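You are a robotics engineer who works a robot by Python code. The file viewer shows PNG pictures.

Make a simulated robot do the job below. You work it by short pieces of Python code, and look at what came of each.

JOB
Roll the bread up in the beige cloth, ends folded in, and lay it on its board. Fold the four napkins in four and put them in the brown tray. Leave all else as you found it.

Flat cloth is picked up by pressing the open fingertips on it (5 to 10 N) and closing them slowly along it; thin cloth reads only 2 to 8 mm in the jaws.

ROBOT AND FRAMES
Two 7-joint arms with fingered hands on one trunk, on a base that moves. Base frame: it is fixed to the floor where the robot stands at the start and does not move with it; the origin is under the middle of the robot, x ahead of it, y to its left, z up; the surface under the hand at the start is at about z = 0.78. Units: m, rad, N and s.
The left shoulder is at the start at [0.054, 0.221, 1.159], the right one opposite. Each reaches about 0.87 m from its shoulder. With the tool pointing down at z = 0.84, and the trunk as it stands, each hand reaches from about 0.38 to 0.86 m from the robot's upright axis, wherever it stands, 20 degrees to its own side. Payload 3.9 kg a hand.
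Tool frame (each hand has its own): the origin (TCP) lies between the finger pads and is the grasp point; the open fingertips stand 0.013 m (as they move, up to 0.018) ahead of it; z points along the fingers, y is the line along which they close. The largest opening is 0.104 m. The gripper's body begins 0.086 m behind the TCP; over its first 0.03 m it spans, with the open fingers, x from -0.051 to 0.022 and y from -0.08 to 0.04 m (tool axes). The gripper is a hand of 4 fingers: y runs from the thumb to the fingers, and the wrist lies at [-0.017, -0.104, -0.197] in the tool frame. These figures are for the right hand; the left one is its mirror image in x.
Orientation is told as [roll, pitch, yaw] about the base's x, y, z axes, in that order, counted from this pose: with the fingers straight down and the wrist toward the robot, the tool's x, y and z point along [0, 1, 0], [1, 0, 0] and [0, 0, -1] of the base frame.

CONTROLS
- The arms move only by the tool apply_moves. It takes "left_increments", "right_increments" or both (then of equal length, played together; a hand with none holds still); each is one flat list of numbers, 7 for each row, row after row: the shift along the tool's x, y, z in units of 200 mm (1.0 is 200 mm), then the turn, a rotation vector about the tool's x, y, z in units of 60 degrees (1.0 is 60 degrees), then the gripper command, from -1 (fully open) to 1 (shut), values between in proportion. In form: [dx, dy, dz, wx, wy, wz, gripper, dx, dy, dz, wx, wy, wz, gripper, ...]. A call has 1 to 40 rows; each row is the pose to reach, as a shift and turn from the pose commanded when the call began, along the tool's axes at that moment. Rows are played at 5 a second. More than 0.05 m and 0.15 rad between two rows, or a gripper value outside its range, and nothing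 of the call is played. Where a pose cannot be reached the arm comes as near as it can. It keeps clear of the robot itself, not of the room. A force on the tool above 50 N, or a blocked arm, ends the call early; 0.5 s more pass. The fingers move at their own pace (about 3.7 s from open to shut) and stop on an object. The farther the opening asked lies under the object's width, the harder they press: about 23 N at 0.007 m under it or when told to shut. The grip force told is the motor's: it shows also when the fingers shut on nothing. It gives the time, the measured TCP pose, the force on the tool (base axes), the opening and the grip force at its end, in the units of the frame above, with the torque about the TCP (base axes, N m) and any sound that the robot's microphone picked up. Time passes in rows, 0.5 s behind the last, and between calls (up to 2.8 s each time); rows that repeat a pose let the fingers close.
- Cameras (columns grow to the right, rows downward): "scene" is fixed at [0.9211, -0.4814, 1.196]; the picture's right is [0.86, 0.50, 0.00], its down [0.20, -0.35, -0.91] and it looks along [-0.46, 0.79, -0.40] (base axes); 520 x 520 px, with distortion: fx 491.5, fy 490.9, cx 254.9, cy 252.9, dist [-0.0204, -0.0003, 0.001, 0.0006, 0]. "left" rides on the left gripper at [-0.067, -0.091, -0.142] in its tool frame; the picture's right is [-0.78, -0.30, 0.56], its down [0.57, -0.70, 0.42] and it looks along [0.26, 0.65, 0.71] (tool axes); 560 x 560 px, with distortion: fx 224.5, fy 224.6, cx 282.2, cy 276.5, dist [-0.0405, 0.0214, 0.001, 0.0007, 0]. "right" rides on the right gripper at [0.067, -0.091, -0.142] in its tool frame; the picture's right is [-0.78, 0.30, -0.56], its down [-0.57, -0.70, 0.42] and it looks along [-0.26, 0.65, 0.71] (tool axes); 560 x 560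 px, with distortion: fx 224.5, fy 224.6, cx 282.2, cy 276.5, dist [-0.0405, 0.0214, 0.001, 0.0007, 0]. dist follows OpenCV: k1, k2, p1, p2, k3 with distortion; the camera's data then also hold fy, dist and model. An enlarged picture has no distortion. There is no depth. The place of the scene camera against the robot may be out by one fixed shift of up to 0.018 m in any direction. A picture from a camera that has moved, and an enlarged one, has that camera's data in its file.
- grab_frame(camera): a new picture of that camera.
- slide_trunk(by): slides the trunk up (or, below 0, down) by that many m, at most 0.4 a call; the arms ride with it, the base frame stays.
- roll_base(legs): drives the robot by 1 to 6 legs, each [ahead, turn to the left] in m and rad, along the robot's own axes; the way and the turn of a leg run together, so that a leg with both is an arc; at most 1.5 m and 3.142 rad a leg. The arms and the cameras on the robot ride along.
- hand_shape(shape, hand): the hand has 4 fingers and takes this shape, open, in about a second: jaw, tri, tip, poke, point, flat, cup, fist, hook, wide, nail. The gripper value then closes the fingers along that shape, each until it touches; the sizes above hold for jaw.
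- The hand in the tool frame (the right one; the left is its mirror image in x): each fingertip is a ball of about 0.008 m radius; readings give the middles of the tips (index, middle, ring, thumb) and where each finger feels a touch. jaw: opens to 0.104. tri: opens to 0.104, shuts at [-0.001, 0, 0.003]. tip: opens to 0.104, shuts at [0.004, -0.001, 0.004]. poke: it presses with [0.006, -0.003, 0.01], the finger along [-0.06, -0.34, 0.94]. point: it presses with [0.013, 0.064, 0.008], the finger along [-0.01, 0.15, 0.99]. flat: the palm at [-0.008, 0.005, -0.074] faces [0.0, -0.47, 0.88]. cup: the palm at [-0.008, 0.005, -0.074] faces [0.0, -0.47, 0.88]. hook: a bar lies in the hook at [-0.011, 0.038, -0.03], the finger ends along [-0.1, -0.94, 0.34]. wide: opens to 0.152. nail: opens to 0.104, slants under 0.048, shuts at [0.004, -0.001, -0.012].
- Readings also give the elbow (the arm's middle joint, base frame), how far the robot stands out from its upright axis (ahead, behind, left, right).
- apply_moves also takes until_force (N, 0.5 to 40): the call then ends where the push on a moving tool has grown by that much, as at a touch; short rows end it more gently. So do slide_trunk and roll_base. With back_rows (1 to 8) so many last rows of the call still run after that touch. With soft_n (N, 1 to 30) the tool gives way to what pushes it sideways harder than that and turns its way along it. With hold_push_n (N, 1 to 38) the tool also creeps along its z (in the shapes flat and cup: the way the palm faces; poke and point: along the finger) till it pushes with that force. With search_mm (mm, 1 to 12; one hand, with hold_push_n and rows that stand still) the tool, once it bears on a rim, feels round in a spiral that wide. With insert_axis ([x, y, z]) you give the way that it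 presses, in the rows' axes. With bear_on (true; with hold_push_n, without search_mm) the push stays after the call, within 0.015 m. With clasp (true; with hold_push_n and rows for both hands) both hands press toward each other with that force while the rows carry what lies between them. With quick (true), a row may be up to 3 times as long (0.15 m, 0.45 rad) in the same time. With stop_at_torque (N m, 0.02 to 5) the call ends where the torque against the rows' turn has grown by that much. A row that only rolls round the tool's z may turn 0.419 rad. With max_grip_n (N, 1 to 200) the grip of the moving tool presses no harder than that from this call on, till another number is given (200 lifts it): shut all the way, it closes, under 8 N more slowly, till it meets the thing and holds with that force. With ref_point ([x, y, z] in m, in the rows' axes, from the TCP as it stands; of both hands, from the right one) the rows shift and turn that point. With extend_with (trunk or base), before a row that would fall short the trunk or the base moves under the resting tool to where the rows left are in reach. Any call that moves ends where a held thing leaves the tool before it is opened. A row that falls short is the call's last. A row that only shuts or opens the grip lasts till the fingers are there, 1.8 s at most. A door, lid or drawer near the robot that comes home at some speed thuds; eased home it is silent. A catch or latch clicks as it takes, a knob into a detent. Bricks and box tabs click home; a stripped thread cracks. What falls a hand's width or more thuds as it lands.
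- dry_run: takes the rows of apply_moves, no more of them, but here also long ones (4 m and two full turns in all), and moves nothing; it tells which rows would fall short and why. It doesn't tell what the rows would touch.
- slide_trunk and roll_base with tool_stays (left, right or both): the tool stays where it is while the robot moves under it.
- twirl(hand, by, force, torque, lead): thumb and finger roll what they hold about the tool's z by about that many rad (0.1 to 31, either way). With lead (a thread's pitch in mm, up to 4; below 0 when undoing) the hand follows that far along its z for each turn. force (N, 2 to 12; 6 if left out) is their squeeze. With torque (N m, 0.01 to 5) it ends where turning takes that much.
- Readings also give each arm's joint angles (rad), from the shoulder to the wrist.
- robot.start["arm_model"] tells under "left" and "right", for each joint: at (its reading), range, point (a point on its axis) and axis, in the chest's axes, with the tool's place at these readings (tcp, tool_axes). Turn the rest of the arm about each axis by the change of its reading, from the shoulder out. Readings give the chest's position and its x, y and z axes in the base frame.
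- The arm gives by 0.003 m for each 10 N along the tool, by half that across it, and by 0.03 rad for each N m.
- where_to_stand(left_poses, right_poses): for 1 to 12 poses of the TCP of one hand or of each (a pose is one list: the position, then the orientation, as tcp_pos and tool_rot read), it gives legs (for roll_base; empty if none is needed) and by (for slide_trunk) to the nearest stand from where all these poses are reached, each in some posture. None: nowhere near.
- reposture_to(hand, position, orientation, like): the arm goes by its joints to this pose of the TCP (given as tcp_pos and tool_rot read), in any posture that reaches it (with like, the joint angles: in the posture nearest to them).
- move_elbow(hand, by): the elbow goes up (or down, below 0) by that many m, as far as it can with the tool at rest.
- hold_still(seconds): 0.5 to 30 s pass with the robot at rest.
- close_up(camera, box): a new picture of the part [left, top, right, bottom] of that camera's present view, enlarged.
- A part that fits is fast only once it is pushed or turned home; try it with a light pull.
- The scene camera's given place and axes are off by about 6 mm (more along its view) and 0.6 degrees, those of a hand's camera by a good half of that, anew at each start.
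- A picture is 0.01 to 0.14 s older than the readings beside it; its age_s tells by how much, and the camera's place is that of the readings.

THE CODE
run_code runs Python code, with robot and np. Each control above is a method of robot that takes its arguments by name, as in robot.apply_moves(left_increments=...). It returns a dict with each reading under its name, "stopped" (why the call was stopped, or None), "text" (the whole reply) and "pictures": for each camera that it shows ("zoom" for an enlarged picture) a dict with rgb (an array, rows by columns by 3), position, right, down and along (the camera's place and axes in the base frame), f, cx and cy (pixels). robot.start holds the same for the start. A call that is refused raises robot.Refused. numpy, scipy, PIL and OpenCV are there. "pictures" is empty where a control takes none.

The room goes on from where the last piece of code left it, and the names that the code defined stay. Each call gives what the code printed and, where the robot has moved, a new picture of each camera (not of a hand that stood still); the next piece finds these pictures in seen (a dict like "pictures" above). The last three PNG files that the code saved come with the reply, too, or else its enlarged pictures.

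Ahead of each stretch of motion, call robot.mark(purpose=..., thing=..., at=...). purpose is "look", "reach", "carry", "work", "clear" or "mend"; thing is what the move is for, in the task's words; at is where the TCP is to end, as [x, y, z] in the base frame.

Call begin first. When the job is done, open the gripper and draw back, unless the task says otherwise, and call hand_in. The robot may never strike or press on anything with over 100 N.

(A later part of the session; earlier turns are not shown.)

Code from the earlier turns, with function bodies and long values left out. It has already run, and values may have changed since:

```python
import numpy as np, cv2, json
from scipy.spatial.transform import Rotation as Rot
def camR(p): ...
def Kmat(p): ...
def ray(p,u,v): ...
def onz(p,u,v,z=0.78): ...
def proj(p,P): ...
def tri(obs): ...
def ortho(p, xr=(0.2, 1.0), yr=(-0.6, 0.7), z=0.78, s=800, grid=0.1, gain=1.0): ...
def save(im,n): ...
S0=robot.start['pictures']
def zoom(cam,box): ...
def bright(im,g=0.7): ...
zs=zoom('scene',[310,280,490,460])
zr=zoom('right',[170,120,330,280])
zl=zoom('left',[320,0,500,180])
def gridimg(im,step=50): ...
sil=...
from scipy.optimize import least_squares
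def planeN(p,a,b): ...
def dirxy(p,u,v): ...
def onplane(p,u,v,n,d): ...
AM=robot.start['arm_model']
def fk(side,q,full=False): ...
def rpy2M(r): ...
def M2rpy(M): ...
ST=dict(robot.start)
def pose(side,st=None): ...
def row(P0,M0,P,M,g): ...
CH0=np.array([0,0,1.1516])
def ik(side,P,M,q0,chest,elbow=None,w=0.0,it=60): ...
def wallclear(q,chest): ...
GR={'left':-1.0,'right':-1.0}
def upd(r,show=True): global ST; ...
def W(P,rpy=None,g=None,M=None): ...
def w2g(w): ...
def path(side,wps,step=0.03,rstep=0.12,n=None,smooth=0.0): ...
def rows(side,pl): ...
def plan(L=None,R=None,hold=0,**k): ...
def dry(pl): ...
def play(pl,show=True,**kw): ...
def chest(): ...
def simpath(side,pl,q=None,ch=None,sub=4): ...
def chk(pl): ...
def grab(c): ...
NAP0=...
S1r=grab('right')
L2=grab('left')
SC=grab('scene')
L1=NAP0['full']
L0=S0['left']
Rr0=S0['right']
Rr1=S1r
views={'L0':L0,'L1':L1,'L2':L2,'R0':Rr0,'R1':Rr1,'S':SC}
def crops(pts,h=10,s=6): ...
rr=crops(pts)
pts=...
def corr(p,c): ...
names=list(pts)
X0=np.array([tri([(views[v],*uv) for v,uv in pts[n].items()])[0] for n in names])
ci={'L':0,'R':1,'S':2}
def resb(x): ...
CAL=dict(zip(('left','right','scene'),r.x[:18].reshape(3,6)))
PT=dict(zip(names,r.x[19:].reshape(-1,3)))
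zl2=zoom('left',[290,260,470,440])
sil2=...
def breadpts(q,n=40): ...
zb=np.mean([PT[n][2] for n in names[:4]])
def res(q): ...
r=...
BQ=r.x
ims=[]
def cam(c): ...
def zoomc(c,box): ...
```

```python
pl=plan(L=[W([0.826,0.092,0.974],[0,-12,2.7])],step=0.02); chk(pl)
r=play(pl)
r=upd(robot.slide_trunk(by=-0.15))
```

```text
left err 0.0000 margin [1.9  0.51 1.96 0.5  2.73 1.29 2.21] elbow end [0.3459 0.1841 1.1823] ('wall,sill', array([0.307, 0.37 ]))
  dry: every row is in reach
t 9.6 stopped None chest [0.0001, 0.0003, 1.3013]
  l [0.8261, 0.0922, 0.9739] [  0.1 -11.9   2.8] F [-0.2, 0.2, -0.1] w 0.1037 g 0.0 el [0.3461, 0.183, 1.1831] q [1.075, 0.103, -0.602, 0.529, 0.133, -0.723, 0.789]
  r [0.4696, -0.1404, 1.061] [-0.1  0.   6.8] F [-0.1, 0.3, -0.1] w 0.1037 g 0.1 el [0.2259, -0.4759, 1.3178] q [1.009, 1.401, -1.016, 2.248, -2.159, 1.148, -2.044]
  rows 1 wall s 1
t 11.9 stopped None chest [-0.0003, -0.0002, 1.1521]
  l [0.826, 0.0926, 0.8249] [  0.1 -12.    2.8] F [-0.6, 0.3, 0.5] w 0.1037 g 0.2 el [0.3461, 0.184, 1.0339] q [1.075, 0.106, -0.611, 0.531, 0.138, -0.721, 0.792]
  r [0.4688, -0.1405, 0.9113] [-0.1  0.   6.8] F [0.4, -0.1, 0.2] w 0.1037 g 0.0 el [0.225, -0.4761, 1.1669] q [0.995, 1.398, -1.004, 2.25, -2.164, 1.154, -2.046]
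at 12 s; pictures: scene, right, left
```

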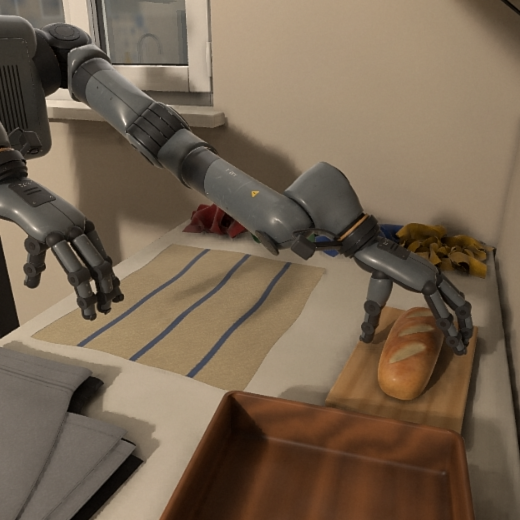

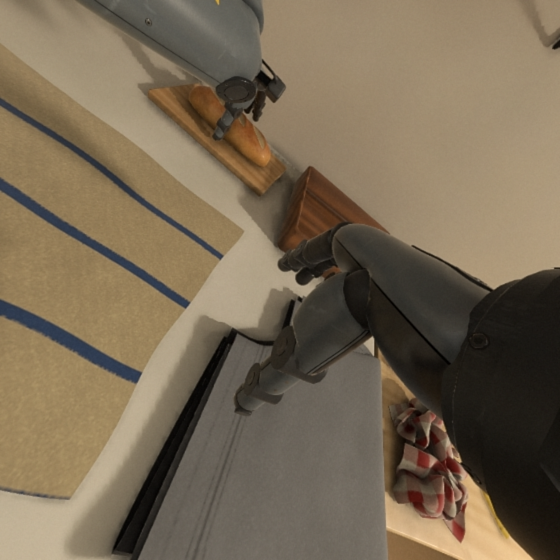

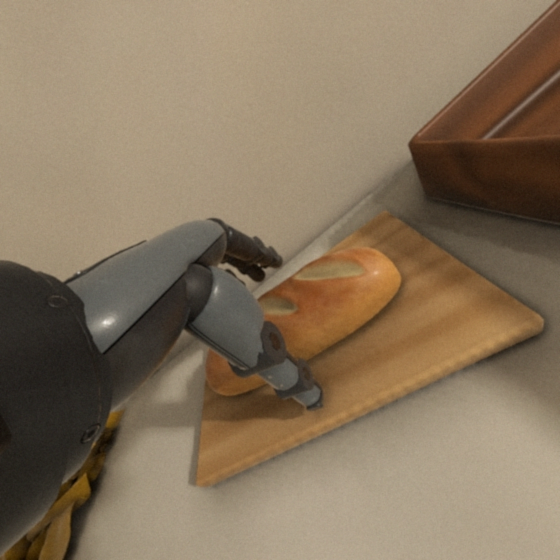

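```python
def still(side,g,n=2):
    P,M=pose(side); return [(P,M,g)]*n
r=play({'left':still('left',0.3,3)},max_grip_n=7); print(r['text'])
```

```text
t 14.0 stopped None chest [0.0001, -0.0002, 1.1521]
  l [0.8265, 0.0927, 0.824] [  0.1 -11.9   2.8] F [-0.6, 0.3, 0.7] w 0.0538 g 6.9 el [0.347, 0.1831, 1.0341] q [1.077, 0.105, -0.611, 0.524, 0.14, -0.717, 0.794]
  r [0.4693, -0.1406, 0.9108] [-0.1  0.   6.8] F [0.1, -0.1, 0.1] w 0.1037 g 0.0 el [0.225, -0.4758, 1.1659] q [0.995, 1.398, -1.004, 2.25, -2.164, 1.152, -2.047]
  rows 3 wall s 3
t: 14.0
left_tcp_pos: [0.8265, 0.0927, 0.824]
left_tool_rot: [0.002, -0.208, 0.049]
left_force: [-0.6, 0.3, 0.7]
left_mean force: [-0.21, 0.2, 0.35]
left_torque: [-0.02, -0.02, -0.02]
left_width: 0.0538
left_grasp_force: 6.9
left_shape: jaw
left_fingertips: [[-0.0097, 0.0329, 0.0044], [0.0117, 0.0331, 0.0039], [0.0324, 0.0324, 0.0006], [0.0001, -0.0374, 0.0031]]
left_touch: [[-0.0099, 0.0268, 0.0068], [0.0113, 0.0268, 0.0065], [0.0321, 0.0257, 0.0043], [0.0007, -0.0307, 0.0035]]
left_joint angles: [1.077, 0.105, -0.611, 0.524, 0.14, -0.717, 0.794]
left_elbow: [0.347, 0.1831, 1.0341]
right_tcp_pos: [0.4693, -0.1406, 0.9108]
right_tool_rot: [-0.002, 0.0, 0.119]
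right_force: [0.1, -0.1, 0.1]
right_mean force: [0.2, -0.1, 0.07]
right_torque: [0.02, 0.03, 0.01]
right_width: 0.1037
right_grasp_force: 0.0
right_shape: jaw
right_fingertips: [[0.0115, 0.0586, 0.0027], [-0.0111, 0.0596, 0.0044], [-0.0354, 0.0601, 0.0002], [-0.0001, -0.0594, 0.0012]]
right_joint angles: [0.995, 1.398, -1.004, 2.25, -2.164, 1.152, -2.047]
right_elbow: [0.225, -0.4758, 1.1659]
left joints allow a turn about the tool's z of: [0.524, -0.175]
trunk travel left (down, up): [-0.604, 0.336]
robot x, y, heading: [0.0022, 0.0004, 0.004]
stands out: [0.89, 0.24, 0.29, 0.54]
chest position: [0.0001, -0.0002, 1.1521]
chest axes: [[1.0, 0.0, -0.0001], [0.0, 1.0, 0.0001], [0.0001, -0.0001, 1.0]]
at 14 s; pictures: scene, left
```

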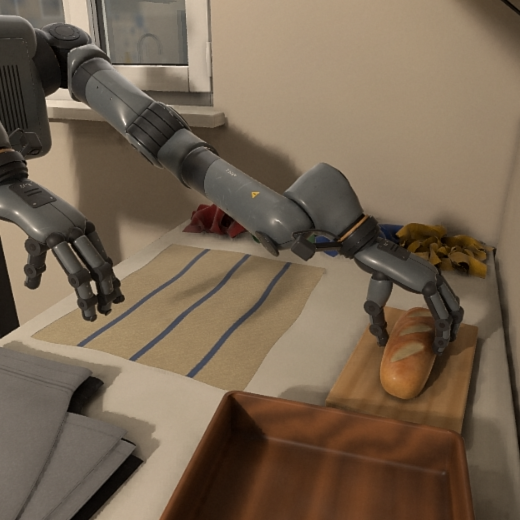

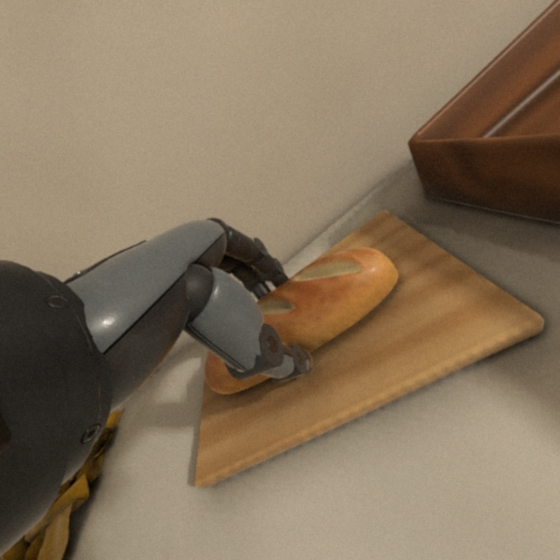

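```python
robot.mark(purpose='carry',thing='bread',at=[0.425,0.10,0.81])
r=upd(robot.slide_trunk(by=0.13)); print(ST['left_touch'])
SCc=corr(SC,CAL['scene'])
save(ortho(SCc,xr=(0.22,0.72),yr=(-0.17,0.40),s=1500,grid=0.05,gain=1.2),'a.png')
print(onz(SCc,171,244))
```

```text
t 15.3 stopped the held thing left the tool; the commanded pose is now the measured one chest [0.0015, -0.0004, 1.1855]
  l [0.8274, 0.0928, 0.8652] [  0.2 -11.8   2.8] F [-0.2, 0.4, 0.0] w 0.0316 g 7.5 el [0.3459, 0.1871, 1.0671] q [1.068, 0.115, -0.593, 0.567, 0.133, -0.75, 0.78]
  r [0.4709, -0.1411, 0.9537] [-0.1  0.   6.8] F [0.4, -0.1, 0.0] w 0.1037 g 0.1 el [0.224, -0.4769, 1.204] q [1.009, 1.408, -0.99, 2.251, -2.136, 1.162, -2.058]
[[-0.0099, 0.0268, 0.0068], [0.0113, 0.0268, 0.0065], [0.0321, 0.0257, 0.0043], [0.0007, -0.0307, 0.0035]]
[0.2726 0.283  0.78  ]
at 15 s; pictures: scene, right, left, a.png
```

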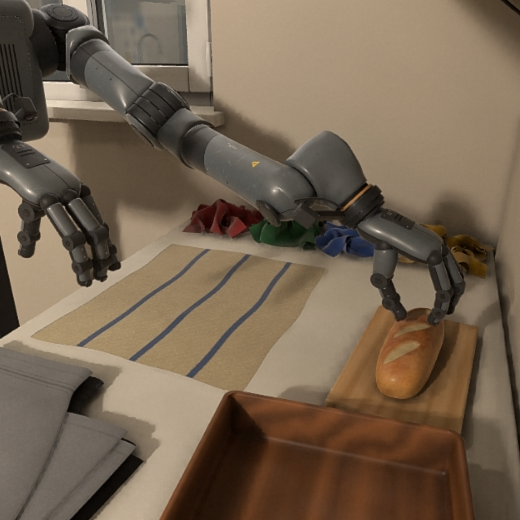

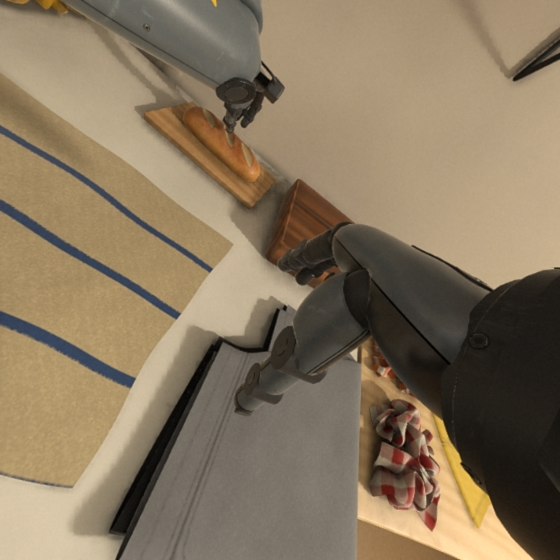

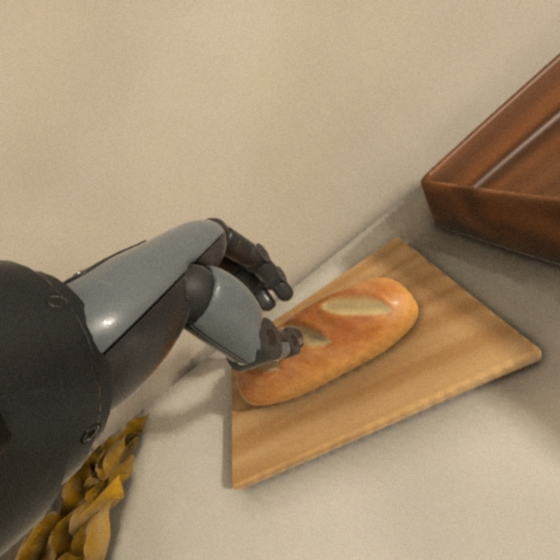

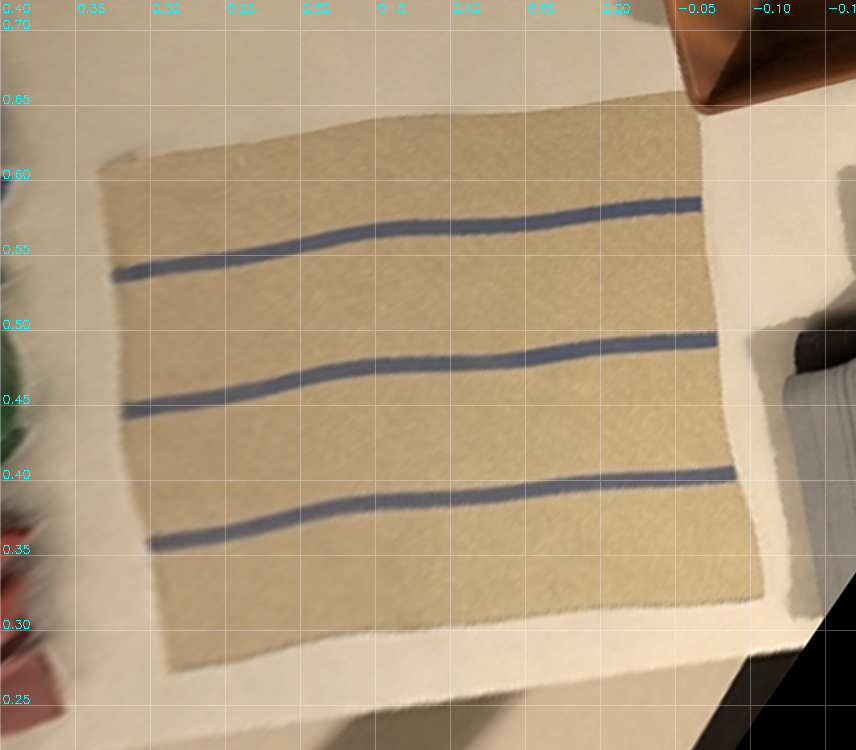

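```python
a=zoomc('scene',[330,270,480,420]); b=zoomc('left',[220,240,430,450]); c=zoomc('right',[160,80,280,200])
ims=[]
for p in (a,b,c):
    im=bright(p['rgb']).copy(); h=cv2.convexHull(proj(p,breadpts(BQ)).astype(np.float32)); cv2.polylines(im,[h.astype(np.int32)],True,(0,255,0),1); ims.append(im[:520,:520])
save(np.hstack(ims),'a.png')
print(ST['left_fingertips'])
for tz in (-0.03,-0.06,-0.09):
  for pit in (0,-3,-6):
    q,e,p_=ik('left',[0.823,0.092,0.808],rpy2M([0,np.radians(pit),0.047]),ST['left_joint angles'],CH0+[0,0,tz],it=100); print(tz,pit,round(e,4),q,p_[3],wallclear(q,CH0+[0,0,tz]))
```

```text
[[-0.0097, 0.0213, 0.0028], [0.0113, 0.0226, 0.0023], [0.0318, 0.0272, 0.0003], [-0.0009, -0.0189, 0.0016]]
-0.03 0 0.0164 [ 1.426   0.1171 -1.7917  0.2626  1.6223 -0.7048  0.6527] [0.3655 0.1539 1.0698] (np.float64(0.31), np.float64(0.292))
-0.03 -3 0.0001 [ 1.3908  0.1645 -1.6109  0.3531  1.3119 -0.6825  0.7673] [0.3679 0.1676 1.0681] (np.float64(0.309), np.float64(0.292))
-0.03 -6 0.0 [ 1.1946  0.0749 -0.5768  0.3941  0.2973 -0.7853  0.6541] [0.357  0.1656 1.0349] (np.float64(0.308), np.float64(0.289))
-0.06 0 0.0031 [ 1.4825  0.1834 -1.7553  0.3642  1.5643 -0.7436  0.6966] [0.3726 0.1663 1.0619] (np.float64(0.31), np.float64(0.283))
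-0.06 -3 0.0 [ 1.2859  0.0743 -0.5621  0.3367  0.3923 -0.8591  0.5799] [0.3638 0.1578 1.0305] (np.float64(0.309), np.float64(0.28))
-0.06 -6 0.0 [ 1.1655  0.1192 -0.542   0.5485  0.2771 -0.8984  0.6452] [0.3578 0.1809 1.    ] (np.float64(0.308), np.float64(0.279))
-0.09 0 0.0 [ 1.4237  0.161  -1.1382  0.3276  1.0148 -0.887   0.6108] [0.3717 0.1624 1.0309] (np.float64(0.31), np.float64(0.275))
-0.09 -3 0.0 [ 1.2558  0.1183 -0.5212  0.49    0.357  -0.9717  0.5821] [0.3654 0.1733 0.9956] (np.float64(0.308), np.float64(0.273))
-0.09 -6 0.0 [ 1.1702  0.1446 -0.5154  0.6328  0.2784 -0.9806  0.6297] [0.36   0.1881 0.9734] (np.float64(0.308), np.float64(0.272))
at 15 s; pictures: a.png
```

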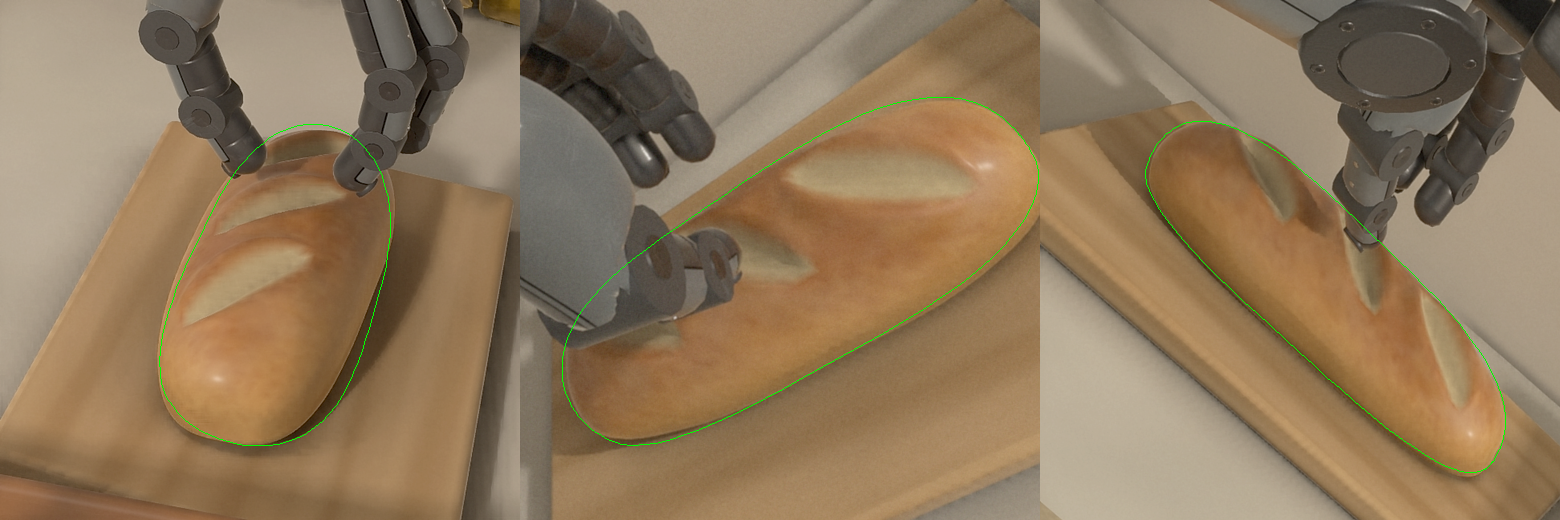

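```python
robot.mark(purpose='mend',thing='bread',at=[0.826,0.092,0.809])
r=upd(robot.slide_trunk(by=-0.115,tool_stays='both'))
P,M=pose('left'); GR['left']=-0.85
pl={'left':[(P,M,-0.85)]+path('left',[W([0.826,0.092,0.845],[0,-3,2.7]),W([0.826,0.092,0.8095],[0,-3,2.7])],step=0.012,rstep=0.08)}
chk(pl)
r=play(pl,until_force=4); print(ST['left_fingertips'])
```

```text
t 17.7 stopped None chest [-0.0001, 0.0, 1.0707]
  l [0.8266, 0.0927, 0.8663] [  0.1 -11.9   3. ] F [-0.3, 0.3, 0.1] w 0.0354 g 0.1 el [0.357, 0.2091, 0.9719] q [1.119, 0.202, -0.513, 0.841, 0.204, -1.038, 0.684]
  r [0.4699, -0.1408, 0.955] [-0.2  0.   6.8] F [0.2, 0.0, 0.0] w 0.1037 g 0.1 el [0.2169, -0.476, 1.1319] q [1.192, 1.484, -0.846, 2.213, -1.819, 1.309, -2.183]
  left err 0.0000 margin [1.66 0.49 2.01 0.34 2.46 0.96 2.32] elbow end [0.3663 0.1612 1.0163] ('wall,sill', array([0.308, 0.273]))
  dry: every row is in reach
t 21.4 stopped None chest [0.0001, -0.0001, 1.0707]
  l [0.8258, 0.0924, 0.8092] [ 0.1 -3.   2.5] F [-0.4, 0.1, -0.1] w 0.0942 g 0.1 el [0.3662, 0.1631, 1.014] q [1.295, 0.096, -0.543, 0.389, 0.389, -0.915, 0.567]
  r [0.47, -0.1411, 0.9545] [-0.2  0.   6.8] F [0.0, 0.0, 0.1] w 0.1037 g 0.1 el [0.2172, -0.476, 1.131] q [1.192, 1.484, -0.846, 2.213, -1.819, 1.309, -2.183]
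  rows 6 wall s 3
[[-0.0119, 0.0549, 0.0036], [0.0104, 0.055, 0.0045], [0.0341, 0.0556, 0.0001], [-0.0007, -0.0563, 0.0024]]
at 21 s; pictures: scene, left
```

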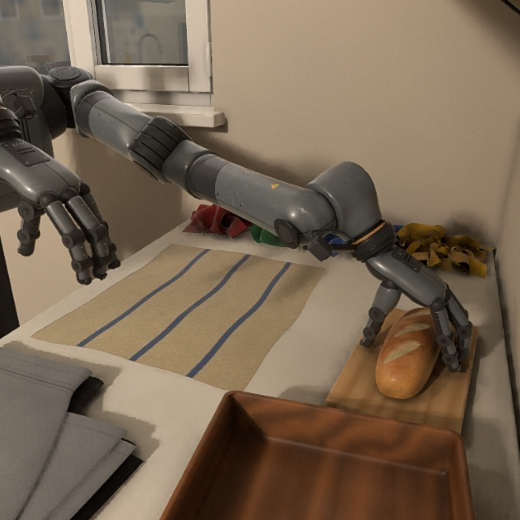

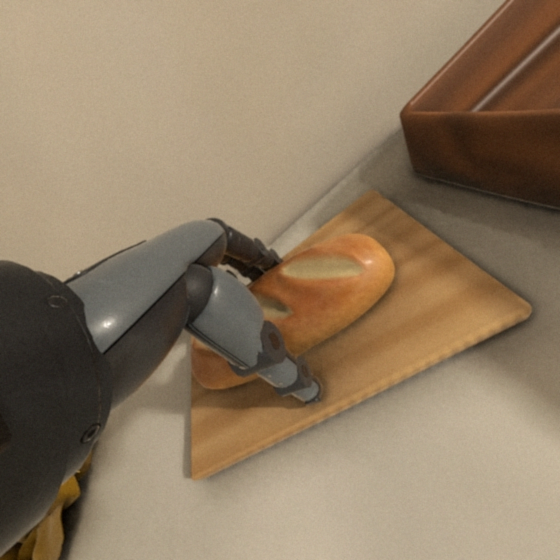

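```python
r=play({'left':still('left',0.3,3)},max_grip_n=7.5); print(ST['left_fingertips'],r.get('left_touch'))
```

```text
t 23.3 stopped None chest [0.0001, 0.0, 1.0707]
  l [0.8258, 0.0921, 0.8093] [ 0.1 -3.   2.5] F [-0.3, 0.2, -0.1] w 0.0528 g 7.1 el [0.3662, 0.1631, 1.014] q [1.295, 0.096, -0.541, 0.389, 0.389, -0.915, 0.567]
  r [0.47, -0.1409, 0.9545] [-0.2  0.   6.8] F [0.0, -0.1, 0.1] w 0.1037 g 0.0 el [0.2172, -0.476, 1.131] q [1.192, 1.484, -0.846, 2.213, -1.819, 1.309, -2.183]
  rows 3 wall s 2
[[-0.01, 0.0348, 0.0039], [0.011, 0.0349, 0.0035], [0.0336, 0.0344, 0.0013], [-0.0007, -0.0345, 0.0033]] [[-0.0103, 0.0275, 0.002], [0.011, 0.0288, 0.0025], [0.0321, 0.0285, 0.0011], [0.0003, -0.0279, 0.0]]
at 23 s; pictures: scene, left
```

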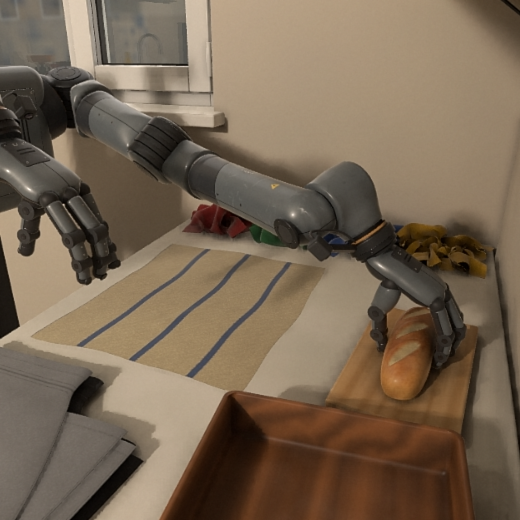

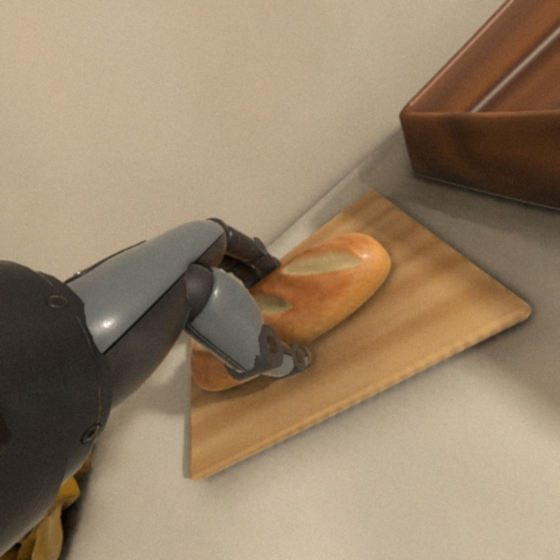

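```python
robot.mark(purpose='carry',thing='bread',at=[0.432,0.111,0.798])
r=upd(robot.slide_trunk(by=0.19))
if r['stopped'] is None:
    pl=plan(L=[W([0.62,0.10,0.93],[0,-3,5]),W([0.44,0.111,0.86],[0,-3,6.5]),W([0.432,0.111,0.815],[0,-3,6.5])],step=0.028,smooth=4)
    chk(pl)
```

```text
t 26.3 stopped None chest [0.0007, -0.0001, 1.2609]
  l [0.8259, 0.0928, 0.9985] [ 0.1 -3.   2.5] F [-0.1, 0.1, -1.3] w 0.0478 g 7.7 el [0.3659, 0.1652, 1.2041] q [1.293, 0.099, -0.56, 0.394, 0.403, -0.913, 0.572]
  r [0.4701, -0.1409, 1.1429] [-0.3  0.1  6.8] F [0.0, -0.2, -0.1] w 0.1037 g 0.1 el [0.217, -0.4759, 1.322] q [1.194, 1.485, -0.853, 2.215, -1.822, 1.304, -2.182]
  left err 0.0000 margin [0.97 0.56 1.8  0.44 2.45 0.61 2.  ] elbow end [0.0355 0.3152 0.9874] ('wall,sill', array([0.206, 0.166]))
  dry: every row is in reach
at 26 s; pictures: scene, right, left
```

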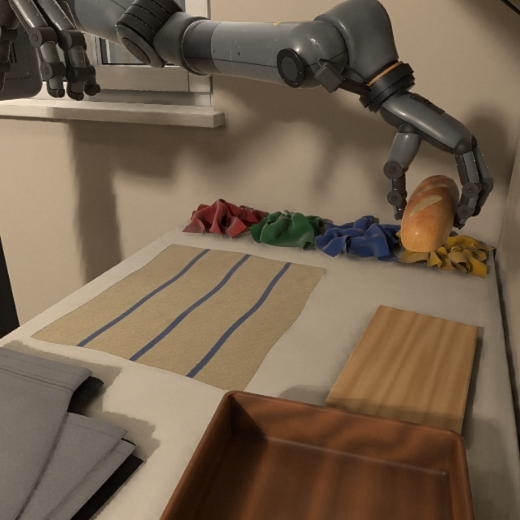

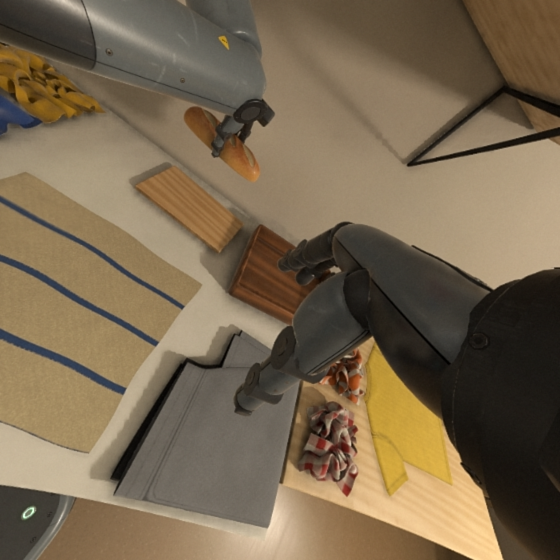

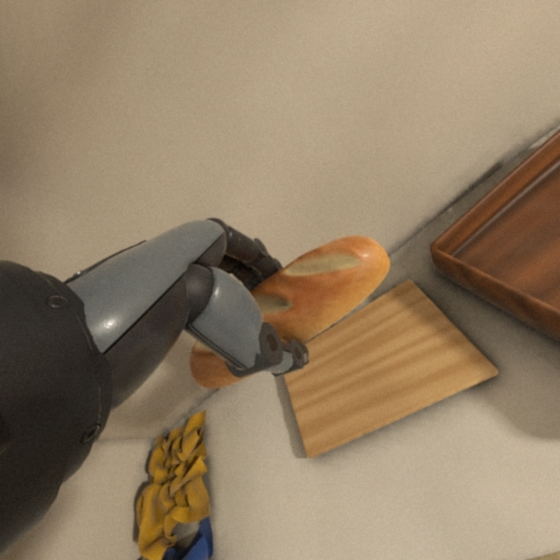

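```python
print(ST['left_fingertips'],r.get('left_touch'))
r=play(pl)
a=cam('scene'); b=cam('left'); c=cam('right')
save(np.hstack([ortho(x,xr=(0.25,0.70),yr=(-0.15,0.38),z=0.80,s=1000,grid=0.05,gain=1.2) for x in (a,b,c)]),'a.png')
```

```text
[[-0.0099, 0.0325, 0.0038], [0.011, 0.0316, 0.0024], [0.0324, 0.0322, -0.0002], [0.0, -0.0324, 0.0029]] [[-0.0098, 0.0263, 0.0026], [0.0109, 0.0259, 0.0024], [0.0317, 0.0259, -0.0001], [-0.0004, -0.0256, 0.0011]]
t 30.2 stopped None chest [0.0002, -0.0001, 1.2605]
  l [0.4318, 0.1103, 0.8142] [ 0.  -3.1  6.6] F [-0.2, 0.1, -0.9] w 0.0475 g 7.2 el [0.0391, 0.32, 0.9879] q [-0.168, 0.414, -0.778, 2.019, -0.408, -1.201, 1.025]
  r [0.4699, -0.1409, 1.1439] [-0.2  0.   6.8] F [0.2, 0.0, 0.2] w 0.1037 g 0.1 el [0.217, -0.4759, 1.322] q [1.196, 1.485, -0.852, 2.215, -1.819, 1.306, -2.182]
  rows 17 wall s 4
at 30 s; pictures: scene, left, a.png
```

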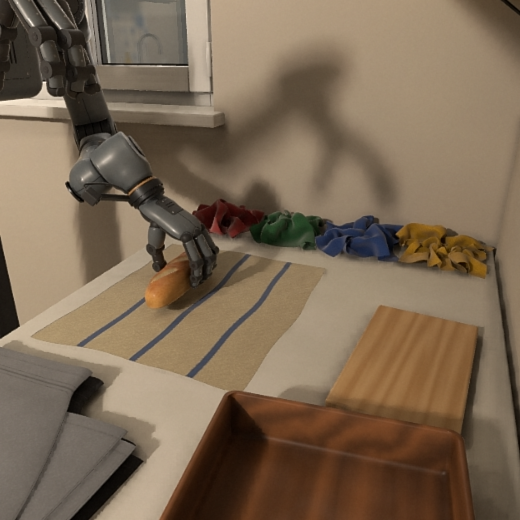

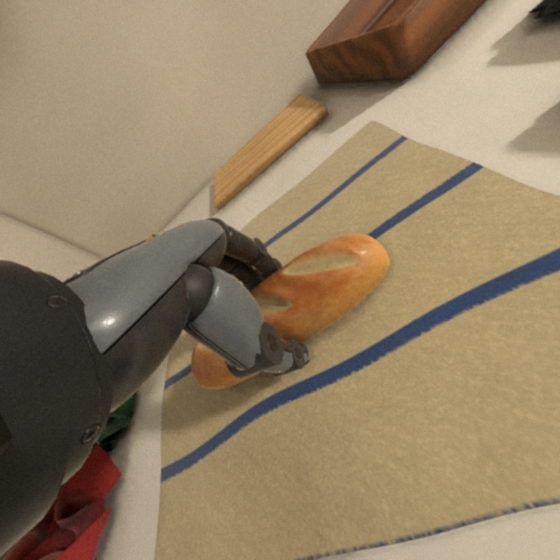

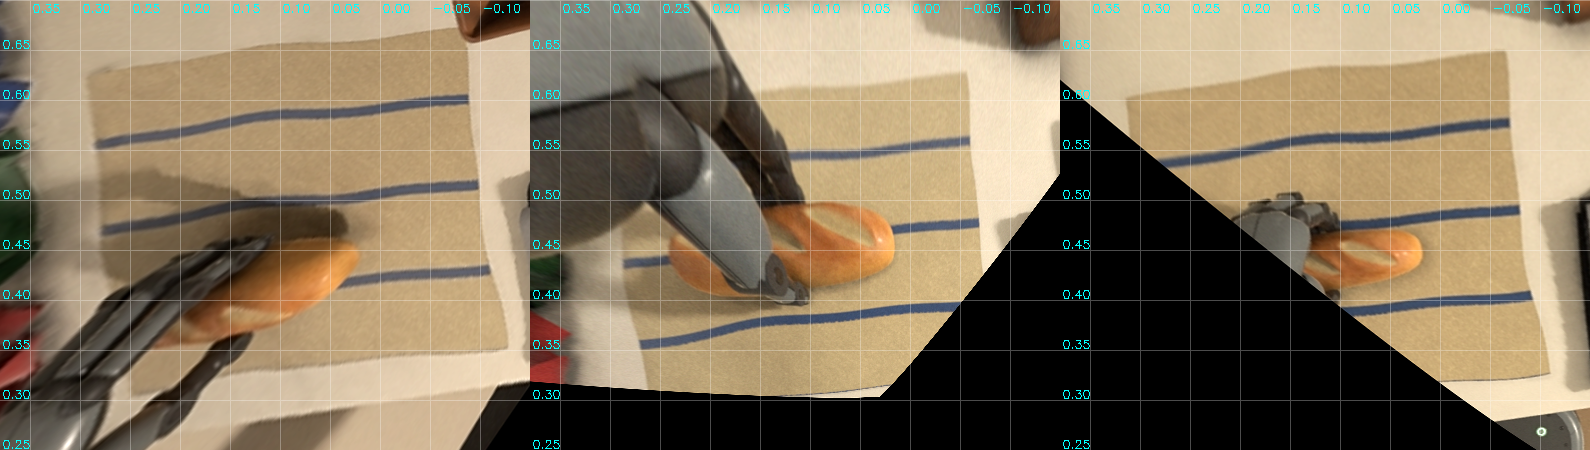

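```python
pl=plan(L=[W([0.432,0.111,0.790],[0,-2,6.5])],step=0.005)
r=play(pl,until_force=2.5); print(ST['left_fingertips'],r.get('left_touch'))
robot.mark(purpose='clear',thing='bread',at=[0.432,0.111,0.88])
P,M=pose('left')
pl={'left':[(P+[0,0,0.002],M,-0.1),(P+[0,0,0.002],M,-0.55),(P+[0,0,0.002],M,-0.55),(P+[0,0,0.01],M,-0.55),(P+[0,0,0.03],M,-0.55),(P+[0,0.005,0.055],M,-0.55),(P+[0,0.02,0.08],M,-0.55)]}
r=play(pl)
a=cam('scene'); b=cam('left'); c=cam('right')
save(np.hstack([ortho(x,xr=(0.25,0.70),yr=(-0.15,0.38),z=0.78,s=1000,grid=0.05,gain=1.2) for x in (a,b,c)]),'a.png')
```

```text
t 31.9 stopped stopped in row 5 (left hand): the force on the tool changed by as much as was asked; the commanded pose now lies on the row's line, as far along as the tool got chest [0.0003, -0.0001, 1.2604]
  l [0.4328, 0.1102, 0.7954] [-0.3 -2.3  6.6] F [-0.1, 0.0, -0.9] w 0.0468 g 7.8 el [0.0392, 0.3179, 0.9871] q [-0.168, 0.407, -0.777, 1.965, -0.403, -1.157, 1.037]
  r [0.47, -0.1409, 1.1438] [-0.2  0.   6.8] F [0.1, 0.0, 0.0] w 0.1037 g 0.0 el [0.217, -0.4759, 1.322] q [1.196, 1.485, -0.852, 2.215, -1.819, 1.306, -2.182]
  rows 5 wall s 4
[[-0.0099, 0.0312, 0.0041], [0.011, 0.032, 0.0041], [0.0324, 0.0322, -0.0002], [0.0, -0.0324, 0.0029]] [[-0.01, 0.0263, 0.0032], [0.0116, 0.0263, 0.0016], [0.0324, 0.0268, 0.0001], [0.0008, -0.0239, 0.0021]]
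t 34.5 stopped None chest [0.0002, 0.0003, 1.2606]
  l [0.432, 0.1302, 0.8766] [-0.1 -2.2  6.2] F [-0.2, 0.1, 0.0] w 0.0816 g 0.0 el [0.042, 0.3279, 0.9908] q [-0.162, 0.436, -0.702, 2.213, -0.3, -1.356, 0.894]
  r [0.4698, -0.1405, 1.1439] [-0.2  0.   6.8] F [0.3, 0.3, 0.3] w 0.1037 g 0.1 el [0.217, -0.4759, 1.322] q [1.196, 1.485, -0.852, 2.215, -1.819, 1.306, -2.182]
  rows 7 wall s 6
at 34 s; pictures: scene, left, a.png
```

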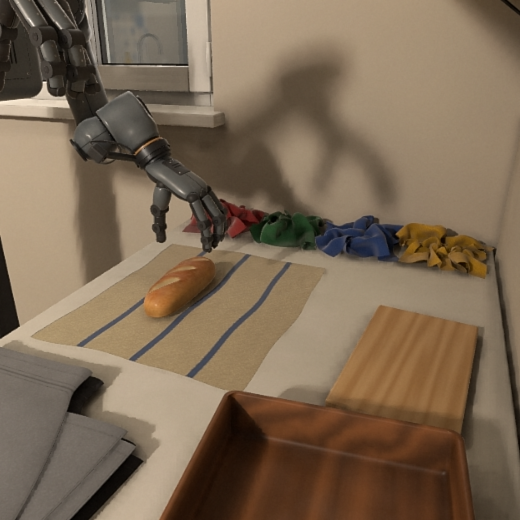

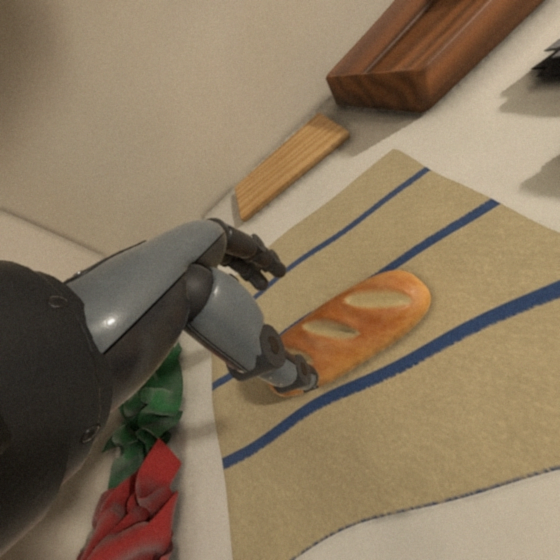

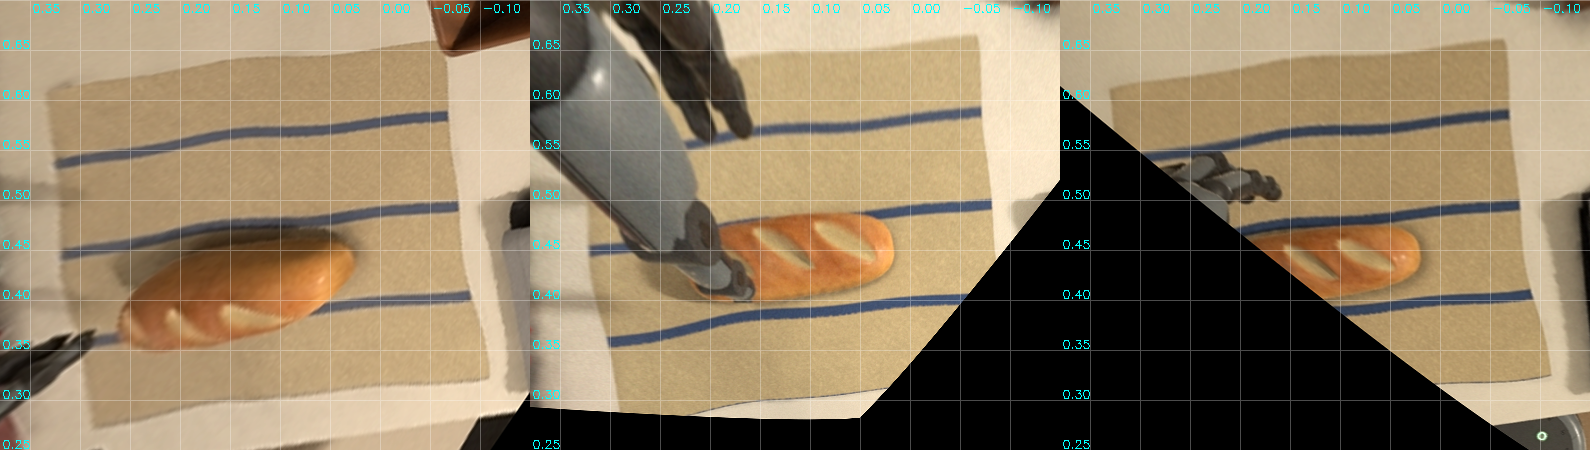

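```python
a_=np.radians(6.5); U=np.array([np.cos(a_),np.sin(a_),0]); V=np.array([-np.sin(a_),np.cos(a_),0]); B=np.array([0.433,0.113,0.0])
def uv(u,v,z): return B+u*U+v*V+[0,0,z]
ZT=0.794
def caps(side,q,ch):
    p,m,pts,ax=fk(side,q,True); p=p+ch; pts=pts+ch; sx=1 if side=='right' else -1
    T=lambda x,y,z:p+m@[sx*x,y,z]
    segs=[(pts[1],pts[3],0.055),(pts[3],pts[4],0.05),(pts[4],pts[5],0.045),(pts[5],pts[6],0.05),(pts[6],T(-0.013,-0.02,-0.09),0.04),(T(-0.013,-0.02,-0.09),T(-0.013,0.035,-0.055),0.035),(T(-0.012,0.03,-0.04),T(-0.012,0.015,-0.02),0.03),(T(0,-0.03,-0.06),T(0,-0.015,-0.005),0.013),(T(0.067,-0.091,-0.142),T(0.067,-0.1,-0.155),0.025)]
    C=np.vstack([np.linspace(a,b,7) for a,b,r in segs]); Rr=np.repeat([r for a,b,r in segs],7); return C,Rr
def armgap(ql,qr,ch=None):
    ch=chest() if ch is None else ch
    A,ra=caps('left',ql,ch); Bq,rb=caps('right',qr,ch)
    D=np.linalg.norm(A[:,None]-Bq[None],axis=2)-ra[:,None]-rb[None]; i,j=np.unravel_index(D.argmin(),D.shape)
    return round(float(D.min()),3),int(i//7),int(j//7)
def chk(pl,dodry=True,q0=None):
    Q={}
    n=len(list(pl.values())[0])
    for s in('left','right'):
        if s not in pl: Q[s]=[np.array(ST[s+'_joint angles'])]*n; continue
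        o=simpath(s,pl[s],sub=2,q=None if q0 is None else q0.get(s)); lo,hi=np.array(AM[s]['range']).T
        qs=np.array([x[0] for x in o]); Q[s]=qs; mar=np.minimum(qs-lo,hi-qs).min(0)
        print(' ',s,'err %.4f'%max(x[1] for x in o),'margin',mar.round(2),'elbow end',o[-1][2][3].round(3),'q',qs[-1].round(2),('wall,sill',np.min([wallclear(x[0],chest()) for x in o],0)) if s=='left' else '')
    g=[armgap(a,b) for a,b in zip(Q['left'],Q['right'])]; k=int(np.argmin([x[0] for x in g])); print('  gap',g[k],'row',k+1,'of',n)
    if dodry: print('  dry:',dry(pl))
    return Q
g35=w2g(0.035)
for yr in (85,65,50):
    pl=plan(L=[W(uv(0.06,0.12,0.89),[0,0,0]),W(uv(0.155,0.181,0.85),[0,0,0],g35),W(uv(0.155,0.181,0.803))],
        R=[W([0.40,0.05,1.0],[0,0,yr*0.55]),W(uv(-0.115,0.165,0.87),[0,0,yr],g35),W(uv(-0.115,0.165,0.803))],step=0.035,smooth=3)
    print(yr); chk(pl)
```

```text
85
  left err 0.0000 margin [0.99 0.87 1.91 0.28 2.51 0.67 2.14] elbow end [0.118 0.383 1.022] q [ 0.07  0.62 -0.36  1.69  0.32 -0.94  0.48] ('wall,sill', array([0.136, 0.096]))
  right err 0.0042 margin [1.78 0.44 0.91 0.25 0.62 0.73 0.02] elbow end [ 0.34  -0.151  1.143] q [ 1.19  0.04 -1.65  1.28 -2.03  0.54 -2.98] 
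  gap (-0.001, 8, 5) row 10 of 17
  dry: every row is in reach
65
  left err 0.0000 margin [0.99 0.87 1.91 0.28 2.51 0.67 2.14] elbow end [0.118 0.383 1.022] q [ 0.07  0.62 -0.36  1.69  0.32 -0.94  0.48] ('wall,sill', array([0.136, 0.096]))
  right err 0.0000 margin [1.78 0.43 1.03 0.25 0.34 0.71 0.57] elbow end [ 0.325 -0.159  1.113] q [ 1.06  0.03 -1.53  1.4  -2.52  0.81 -2.43] 
  gap (0.004, 8, 5) row 10 of 17
  dry: every row is in reach
50
  left err 0.0000 margin [0.99 0.87 1.91 0.28 2.51 0.67 2.14] elbow end [0.118 0.383 1.022] q [ 0.07  0.62 -0.36  1.69  0.32 -0.94  0.48] ('wall,sill', array([0.136, 0.096]))
  right err 0.0000 margin [1.77 0.38 1.02 0.24 0.17 0.67 0.87] elbow end [ 0.32  -0.145  1.112] q [ 1.06 -0.02 -1.55  1.43 -2.69  1.   -2.08] 
  gap (0.008, 8, 5) row 11 of 17
  dry: every row is in reach
at 34 s; pictures: scene
```

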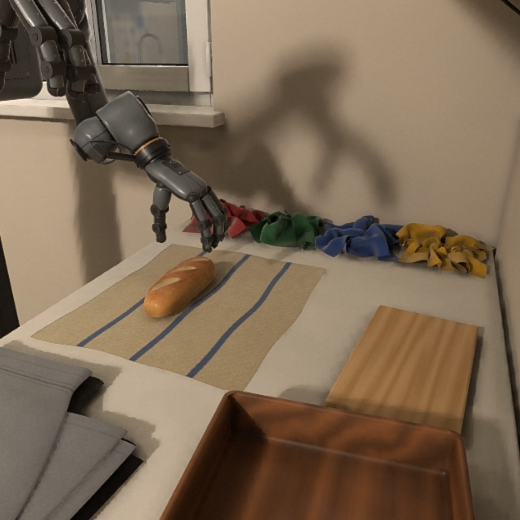

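```python
plL=plan(L=[W(uv(0.07,0.13,0.885),[0,0,0]),W(uv(0.155,0.181,0.85),[0,0,0],g35),W(uv(0.155,0.181,0.815))],step=0.03,smooth=2)
QL=chk(plL,False); qLe=QL['left'][-1]
qR=np.array(ST['right_joint angles'])
for Pt,yr,el in (([0.36,0.05,0.96],45,[0.2,-0.35,1.0]),([0.36,0.05,0.96],45,[0.25,-0.35,1.1]),([0.34,0.13,0.93],60,[0.25,-0.3,1.0]),([0.36,-0.03,0.98],30,[0.2,-0.4,1.05])):
    qt,e,p_=ik('right',Pt,rpy2M([0,0,np.radians(yr)]),[0.5,0.3,-0.8,1.6,-0.3,-1,1],chest(),elbow=el,it=100); print(Pt,yr,qt,e,p_[3])
    for t in np.linspace(0,1,9):
        q=qR+(qt-qR)*t; p,m,pp,ax=fk('right',q,True); print('    ',p+chest(),(pp[5]+chest()).round(2),np.degrees(M2rpy(m)).round(),armgap(qLe,q))
```

```text
left err 0.0000 margin [0.99 0.88 1.94 0.29 2.52 0.68 2.16] elbow end [0.118 0.387 1.025] q [ 0.07  0.64 -0.35  1.73  0.34 -0.96  0.48] ('wall,sill', array([0.134, 0.094]))
  gap (0.236, 8, 7) row 1 of 10
[0.36, 0.05, 0.96] 45 [ 0.3572  0.5285 -1.0821  2.3915  0.221  -1.461   0.6165] 5.136900161609725e-16 [ 0.1909 -0.3388  1.021 ]
     [ 0.4696 -0.1403  1.144 ] [ 0.37 -0.17  1.34] [-0.  0.  7.] (0.333, 0, 0)
     [ 0.4063 -0.0093  1.1422] [ 0.36 -0.15  1.31] [37. 14.  8.] (0.272, 8, 6)
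     [0.3621 0.0756 1.2016] [ 0.35 -0.13  1.29] [77. 37. 16.] (0.245, 8, 6)
     [0.3723 0.1052 1.2723] [ 0.34 -0.12  1.26] [138.  54.  51.] (0.24, 0, 6)
     [0.4286 0.0945 1.2973] [ 0.34 -0.1   1.24] [-152.   42.   95.] (0.254, 3, 5)
     [0.4879 0.0695 1.2507] [ 0.33 -0.09  1.22] [-111.   13.  105.] (0.246, 3, 5)
     [0.5043 0.0515 1.1499] [ 0.33 -0.07  1.2 ] [-73. -12.  93.] (0.212, 8, 5)
     [0.4575 0.0472 1.0392] [ 0.31 -0.06  1.18] [-32. -17.  66.] (0.157, 8, 6)
     [0.36 0.05 0.96] [ 0.3  -0.04  1.16] [-0.  0. 45.] (0.137, 8, 5)
[0.36, 0.05, 0.96] 45 [ 0.6462  0.7315 -1.2662  2.4225  0.3281 -1.33    0.9002] 7.836923263330007e-16 [ 0.2549 -0.3757  1.0885]
     [ 0.4696 -0.1403  1.144 ] [ 0.37 -0.17  1.34] [-0.  0.  7.] (0.333, 0, 0)
     [ 0.4075 -0.0158  1.1443] [ 0.36 -0.15  1.32] [36. 15.  5.] (0.279, 8, 6)
     [0.3643 0.067  1.1987] [ 0.35 -0.13  1.3 ] [74. 41. 12.] (0.25, 8, 6)
     [0.3708 0.1018 1.2616] [ 0.34 -0.12  1.28] [140.  62.  52.] (0.239, 0, 6)
     [0.4189 0.1019 1.2831] [ 0.34 -0.11  1.26] [-142.   46.  106.] (0.245, 0, 5)
     [0.4705 0.0877 1.2409] [ 0.34 -0.09  1.23] [-104.   14.  114.] (0.24, 3, 5)
     [0.4855 0.0736 1.1492] [ 0.33 -0.07  1.21] [-69. -13.  99.] (0.203, 8, 6)
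     [0.4459 0.0629 1.044 ] [ 0.32 -0.06  1.18] [-29. -18.  70.] (0.147, 8, 6)
     [0.36 0.05 0.96] [ 0.3  -0.04  1.16] [-0. -0. 45.] (0.137, 8, 5)
[0.34, 0.13, 0.93] 60 [ 0.5133  0.3983 -1.2329  2.1959  0.3137 -1.3214  0.5289] 3.821221725181232e-16 [ 0.2315 -0.2959  1.0262]
     [ 0.4696 -0.1403  1.144 ] [ 0.37 -0.17  1.34] [-0.  0.  7.] (0.333, 0, 0)
     [ 0.41   -0.0089  1.1411] [ 0.37 -0.15  1.31] [36. 15.  8.] (0.271, 8, 6)
     [0.3703 0.0794 1.1959] [ 0.36 -0.12  1.29] [76. 38. 16.] (0.237, 8, 6)
     [0.3832 0.1181 1.2588] [ 0.36 -0.1   1.26] [137.  57.  52.] (0.232, 8, 5)
     [0.4388 0.1224 1.2755] [ 0.36 -0.08  1.24] [-150.   45.  100.] (0.222, 3, 5)
     [0.494  0.1159 1.2226] [ 0.36 -0.06  1.21] [-109.   16.  111.] (0.198, 3, 5)
     [0.5036 0.1152 1.1186] [ 0.35 -0.03  1.18] [-73.  -8. 101.] (0.152, 8, 6)
     [0.4478 0.1229 1.0074] [ 0.33 -0.    1.15] [-33. -15.  79.] (0.075, 8, 6)
     [0.34 0.13 0.93] [0.3  0.03 1.13] [-0.  0. 60.] (0.073, 8, 5)
[0.36, -0.03, 0.98] 30 [ 0.2707  0.7742 -0.9995  2.4933  0.1766 -1.5096  0.8365] 0.07022453534672993 [ 0.1629 -0.4028  1.0507]
     [ 0.4696 -0.1403  1.144 ] [ 0.37 -0.17  1.34] [-0.  0.  7.] (0.333, 0, 0)
     [ 0.4091 -0.0167  1.1425] [ 0.36 -0.15  1.31] [37. 14.  5.] (0.279, 8, 6)
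     [0.3691 0.0621 1.2   ] [ 0.35 -0.14  1.29] [77. 38. 12.] (0.252, 8, 6)
     [0.3821 0.0849 1.2679] [ 0.34 -0.13  1.27] [140.  57.  48.] (0.256, 0, 6)
     [0.4384 0.0634 1.2913] [ 0.33 -0.13  1.25] [-148.   42.   94.] (0.271, 3, 5)
     [0.4961 0.0226 1.2449] [ 0.33 -0.12  1.22] [-107.   11.  101.] (0.272, 8, 5)
     [ 0.5125 -0.0149  1.1451] [ 0.32 -0.12  1.2 ] [-70. -13.  84.] (0.251, 8, 5)
     [ 0.4692 -0.0382  1.0332] [ 0.31 -0.11  1.18] [-30. -16.  53.] (0.226, 8, 5)
     [ 0.3769 -0.0496  0.9479] [ 0.3  -0.1   1.15] [-3.  4. 27.] (0.231, 8, 5)
at 34 s; pictures: none, as the robot has not moved
```

```python
def cat(*pls):
    return {s:sum([p[s] for p in pls],[]) for s in pls[0]}
def line(side_pts):  # list of (P,rpy,g) taken as rows
    return [(np.array(P,float),rpy2M(np.radians(r)),g) for P,r,g in side_pts]
def foldarc(v0,v1,h,z1,n):
    t=np.linspace(0,1,n+1)[1:]; ph=t*np.pi
    return [( (v0+v1)/2+(v0-v1)/2*np.cos(p), h*np.sin(p)**0.9+z1*tt**2, tt) for p,tt in zip(ph,t)]
for yl,yr in ((-15,65),(-30,70),(-38,60)):
    pl=plan(L=[W(uv(0.09,0.15,0.885),[0,0,yl]),W(uv(0.155,0.178,0.85),[0,0,yl],g35),W(uv(0.155,0.178,0.803))],
        R=[W([0.38,0.03,1.0],[0,0,yr*0.55]),W(uv(-0.115,0.15,0.87),[0,0,yr],g35),W(uv(-0.115,0.165,0.803))],step=0.035,smooth=3)
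    f={'left':line([(uv(0.155-0.02*t,v,ZT+z),[0,0,yl],1) for v,z,t in foldarc(0.178,0.035,0.075,0.012,12)]),
       'right':line([(uv(-0.115+0.015*t,v,ZT+z),[0,0,yr],1) for v,z,t in foldarc(0.165,0.04,0.075,0.012,12)])}
    print(yl,yr); Q=chk(cat(pl,f)); print([armgap(a,b)[0] for a,b in zip(Q['left'],Q['right'])])
```

```text
-15 65
  left err 0.0000 margin [0.99 0.88 1.91 0.28 2.24 0.68 2.16] elbow end [0.149 0.351 1.011] q [ 0.18  0.52 -0.59  1.73  0.26 -0.98  0.46] ('wall,sill', array([0.102, 0.068]))
  right err 0.0000 margin [1.78 0.44 1.01 0.2  0.33 0.72 0.53] elbow end [ 0.336 -0.278  1.131] q [ 1.03  0.45 -1.55  1.75 -2.51  0.75 -2.47] 
  gap (0.04, 8, 5) row 11 of 29
  dry: every row is in reach
[0.2, 0.181, 0.164, 0.146, 0.128, 0.112, 0.093, 0.076, 0.062, 0.049, 0.04, 0.04, 0.05, 0.064, 0.074, 0.078, 0.088, 0.085, 0.081, 0.077, 0.074, 0.072, 0.07, 0.069, 0.069, 0.07, 0.071, 0.07, 0.067]
-30 70
  left err 0.0000 margin [0.99 0.89 1.91 0.27 1.92 0.69 2.18] elbow end [0.163 0.375 1.029] q [ 0.23  0.63 -0.62  1.73  0.54 -0.9   0.17] ('wall,sill', array([0.079, 0.063]))
  right err 0.0000 margin [1.78 0.45 1.01 0.2  0.41 0.72 0.38] elbow end [ 0.337 -0.28   1.133] q [ 1.03  0.46 -1.55  1.72 -2.42  0.69 -2.63] 
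  gap (0.051, 8, 5) row 12 of 29
  dry: every row is in reach
[0.203, 0.186, 0.171, 0.154, 0.138, 0.122, 0.105, 0.09, 0.077, 0.067, 0.056, 0.051, 0.055, 0.065, 0.078, 0.088, 0.097, 0.094, 0.092, 0.089, 0.087, 0.085, 0.082, 0.08, 0.077, 0.075, 0.072, 0.069, 0.066]
-38 60
  left err 0.0000 margin [0.99 0.89 1.91 0.27 1.75 0.7  2.18] elbow end [0.173 0.385 1.041] q [ 0.27  0.68 -0.63  1.72  0.71 -0.88 -0.  ] ('wall,sill', array([0.07 , 0.063]))
  right err 0.0000 margin [1.78 0.42 1.01 0.2  0.26 0.71 0.67] elbow end [ 0.336 -0.275  1.13 ] q [ 1.02  0.44 -1.55  1.77 -2.59  0.81 -2.33] 
  gap (0.059, 8, 5) row 12 of 29
  dry: every row is in reach
[0.203, 0.186, 0.171, 0.156, 0.14, 0.126, 0.109, 0.094, 0.082, 0.072, 0.066, 0.059, 0.059, 0.067, 0.078, 0.087, 0.094, 0.092, 0.089, 0.087, 0.084, 0.082, 0.08, 0.078, 0.075, 0.073, 0.071, 0.069, 0.067]
at 34 s; pictures: scene
```

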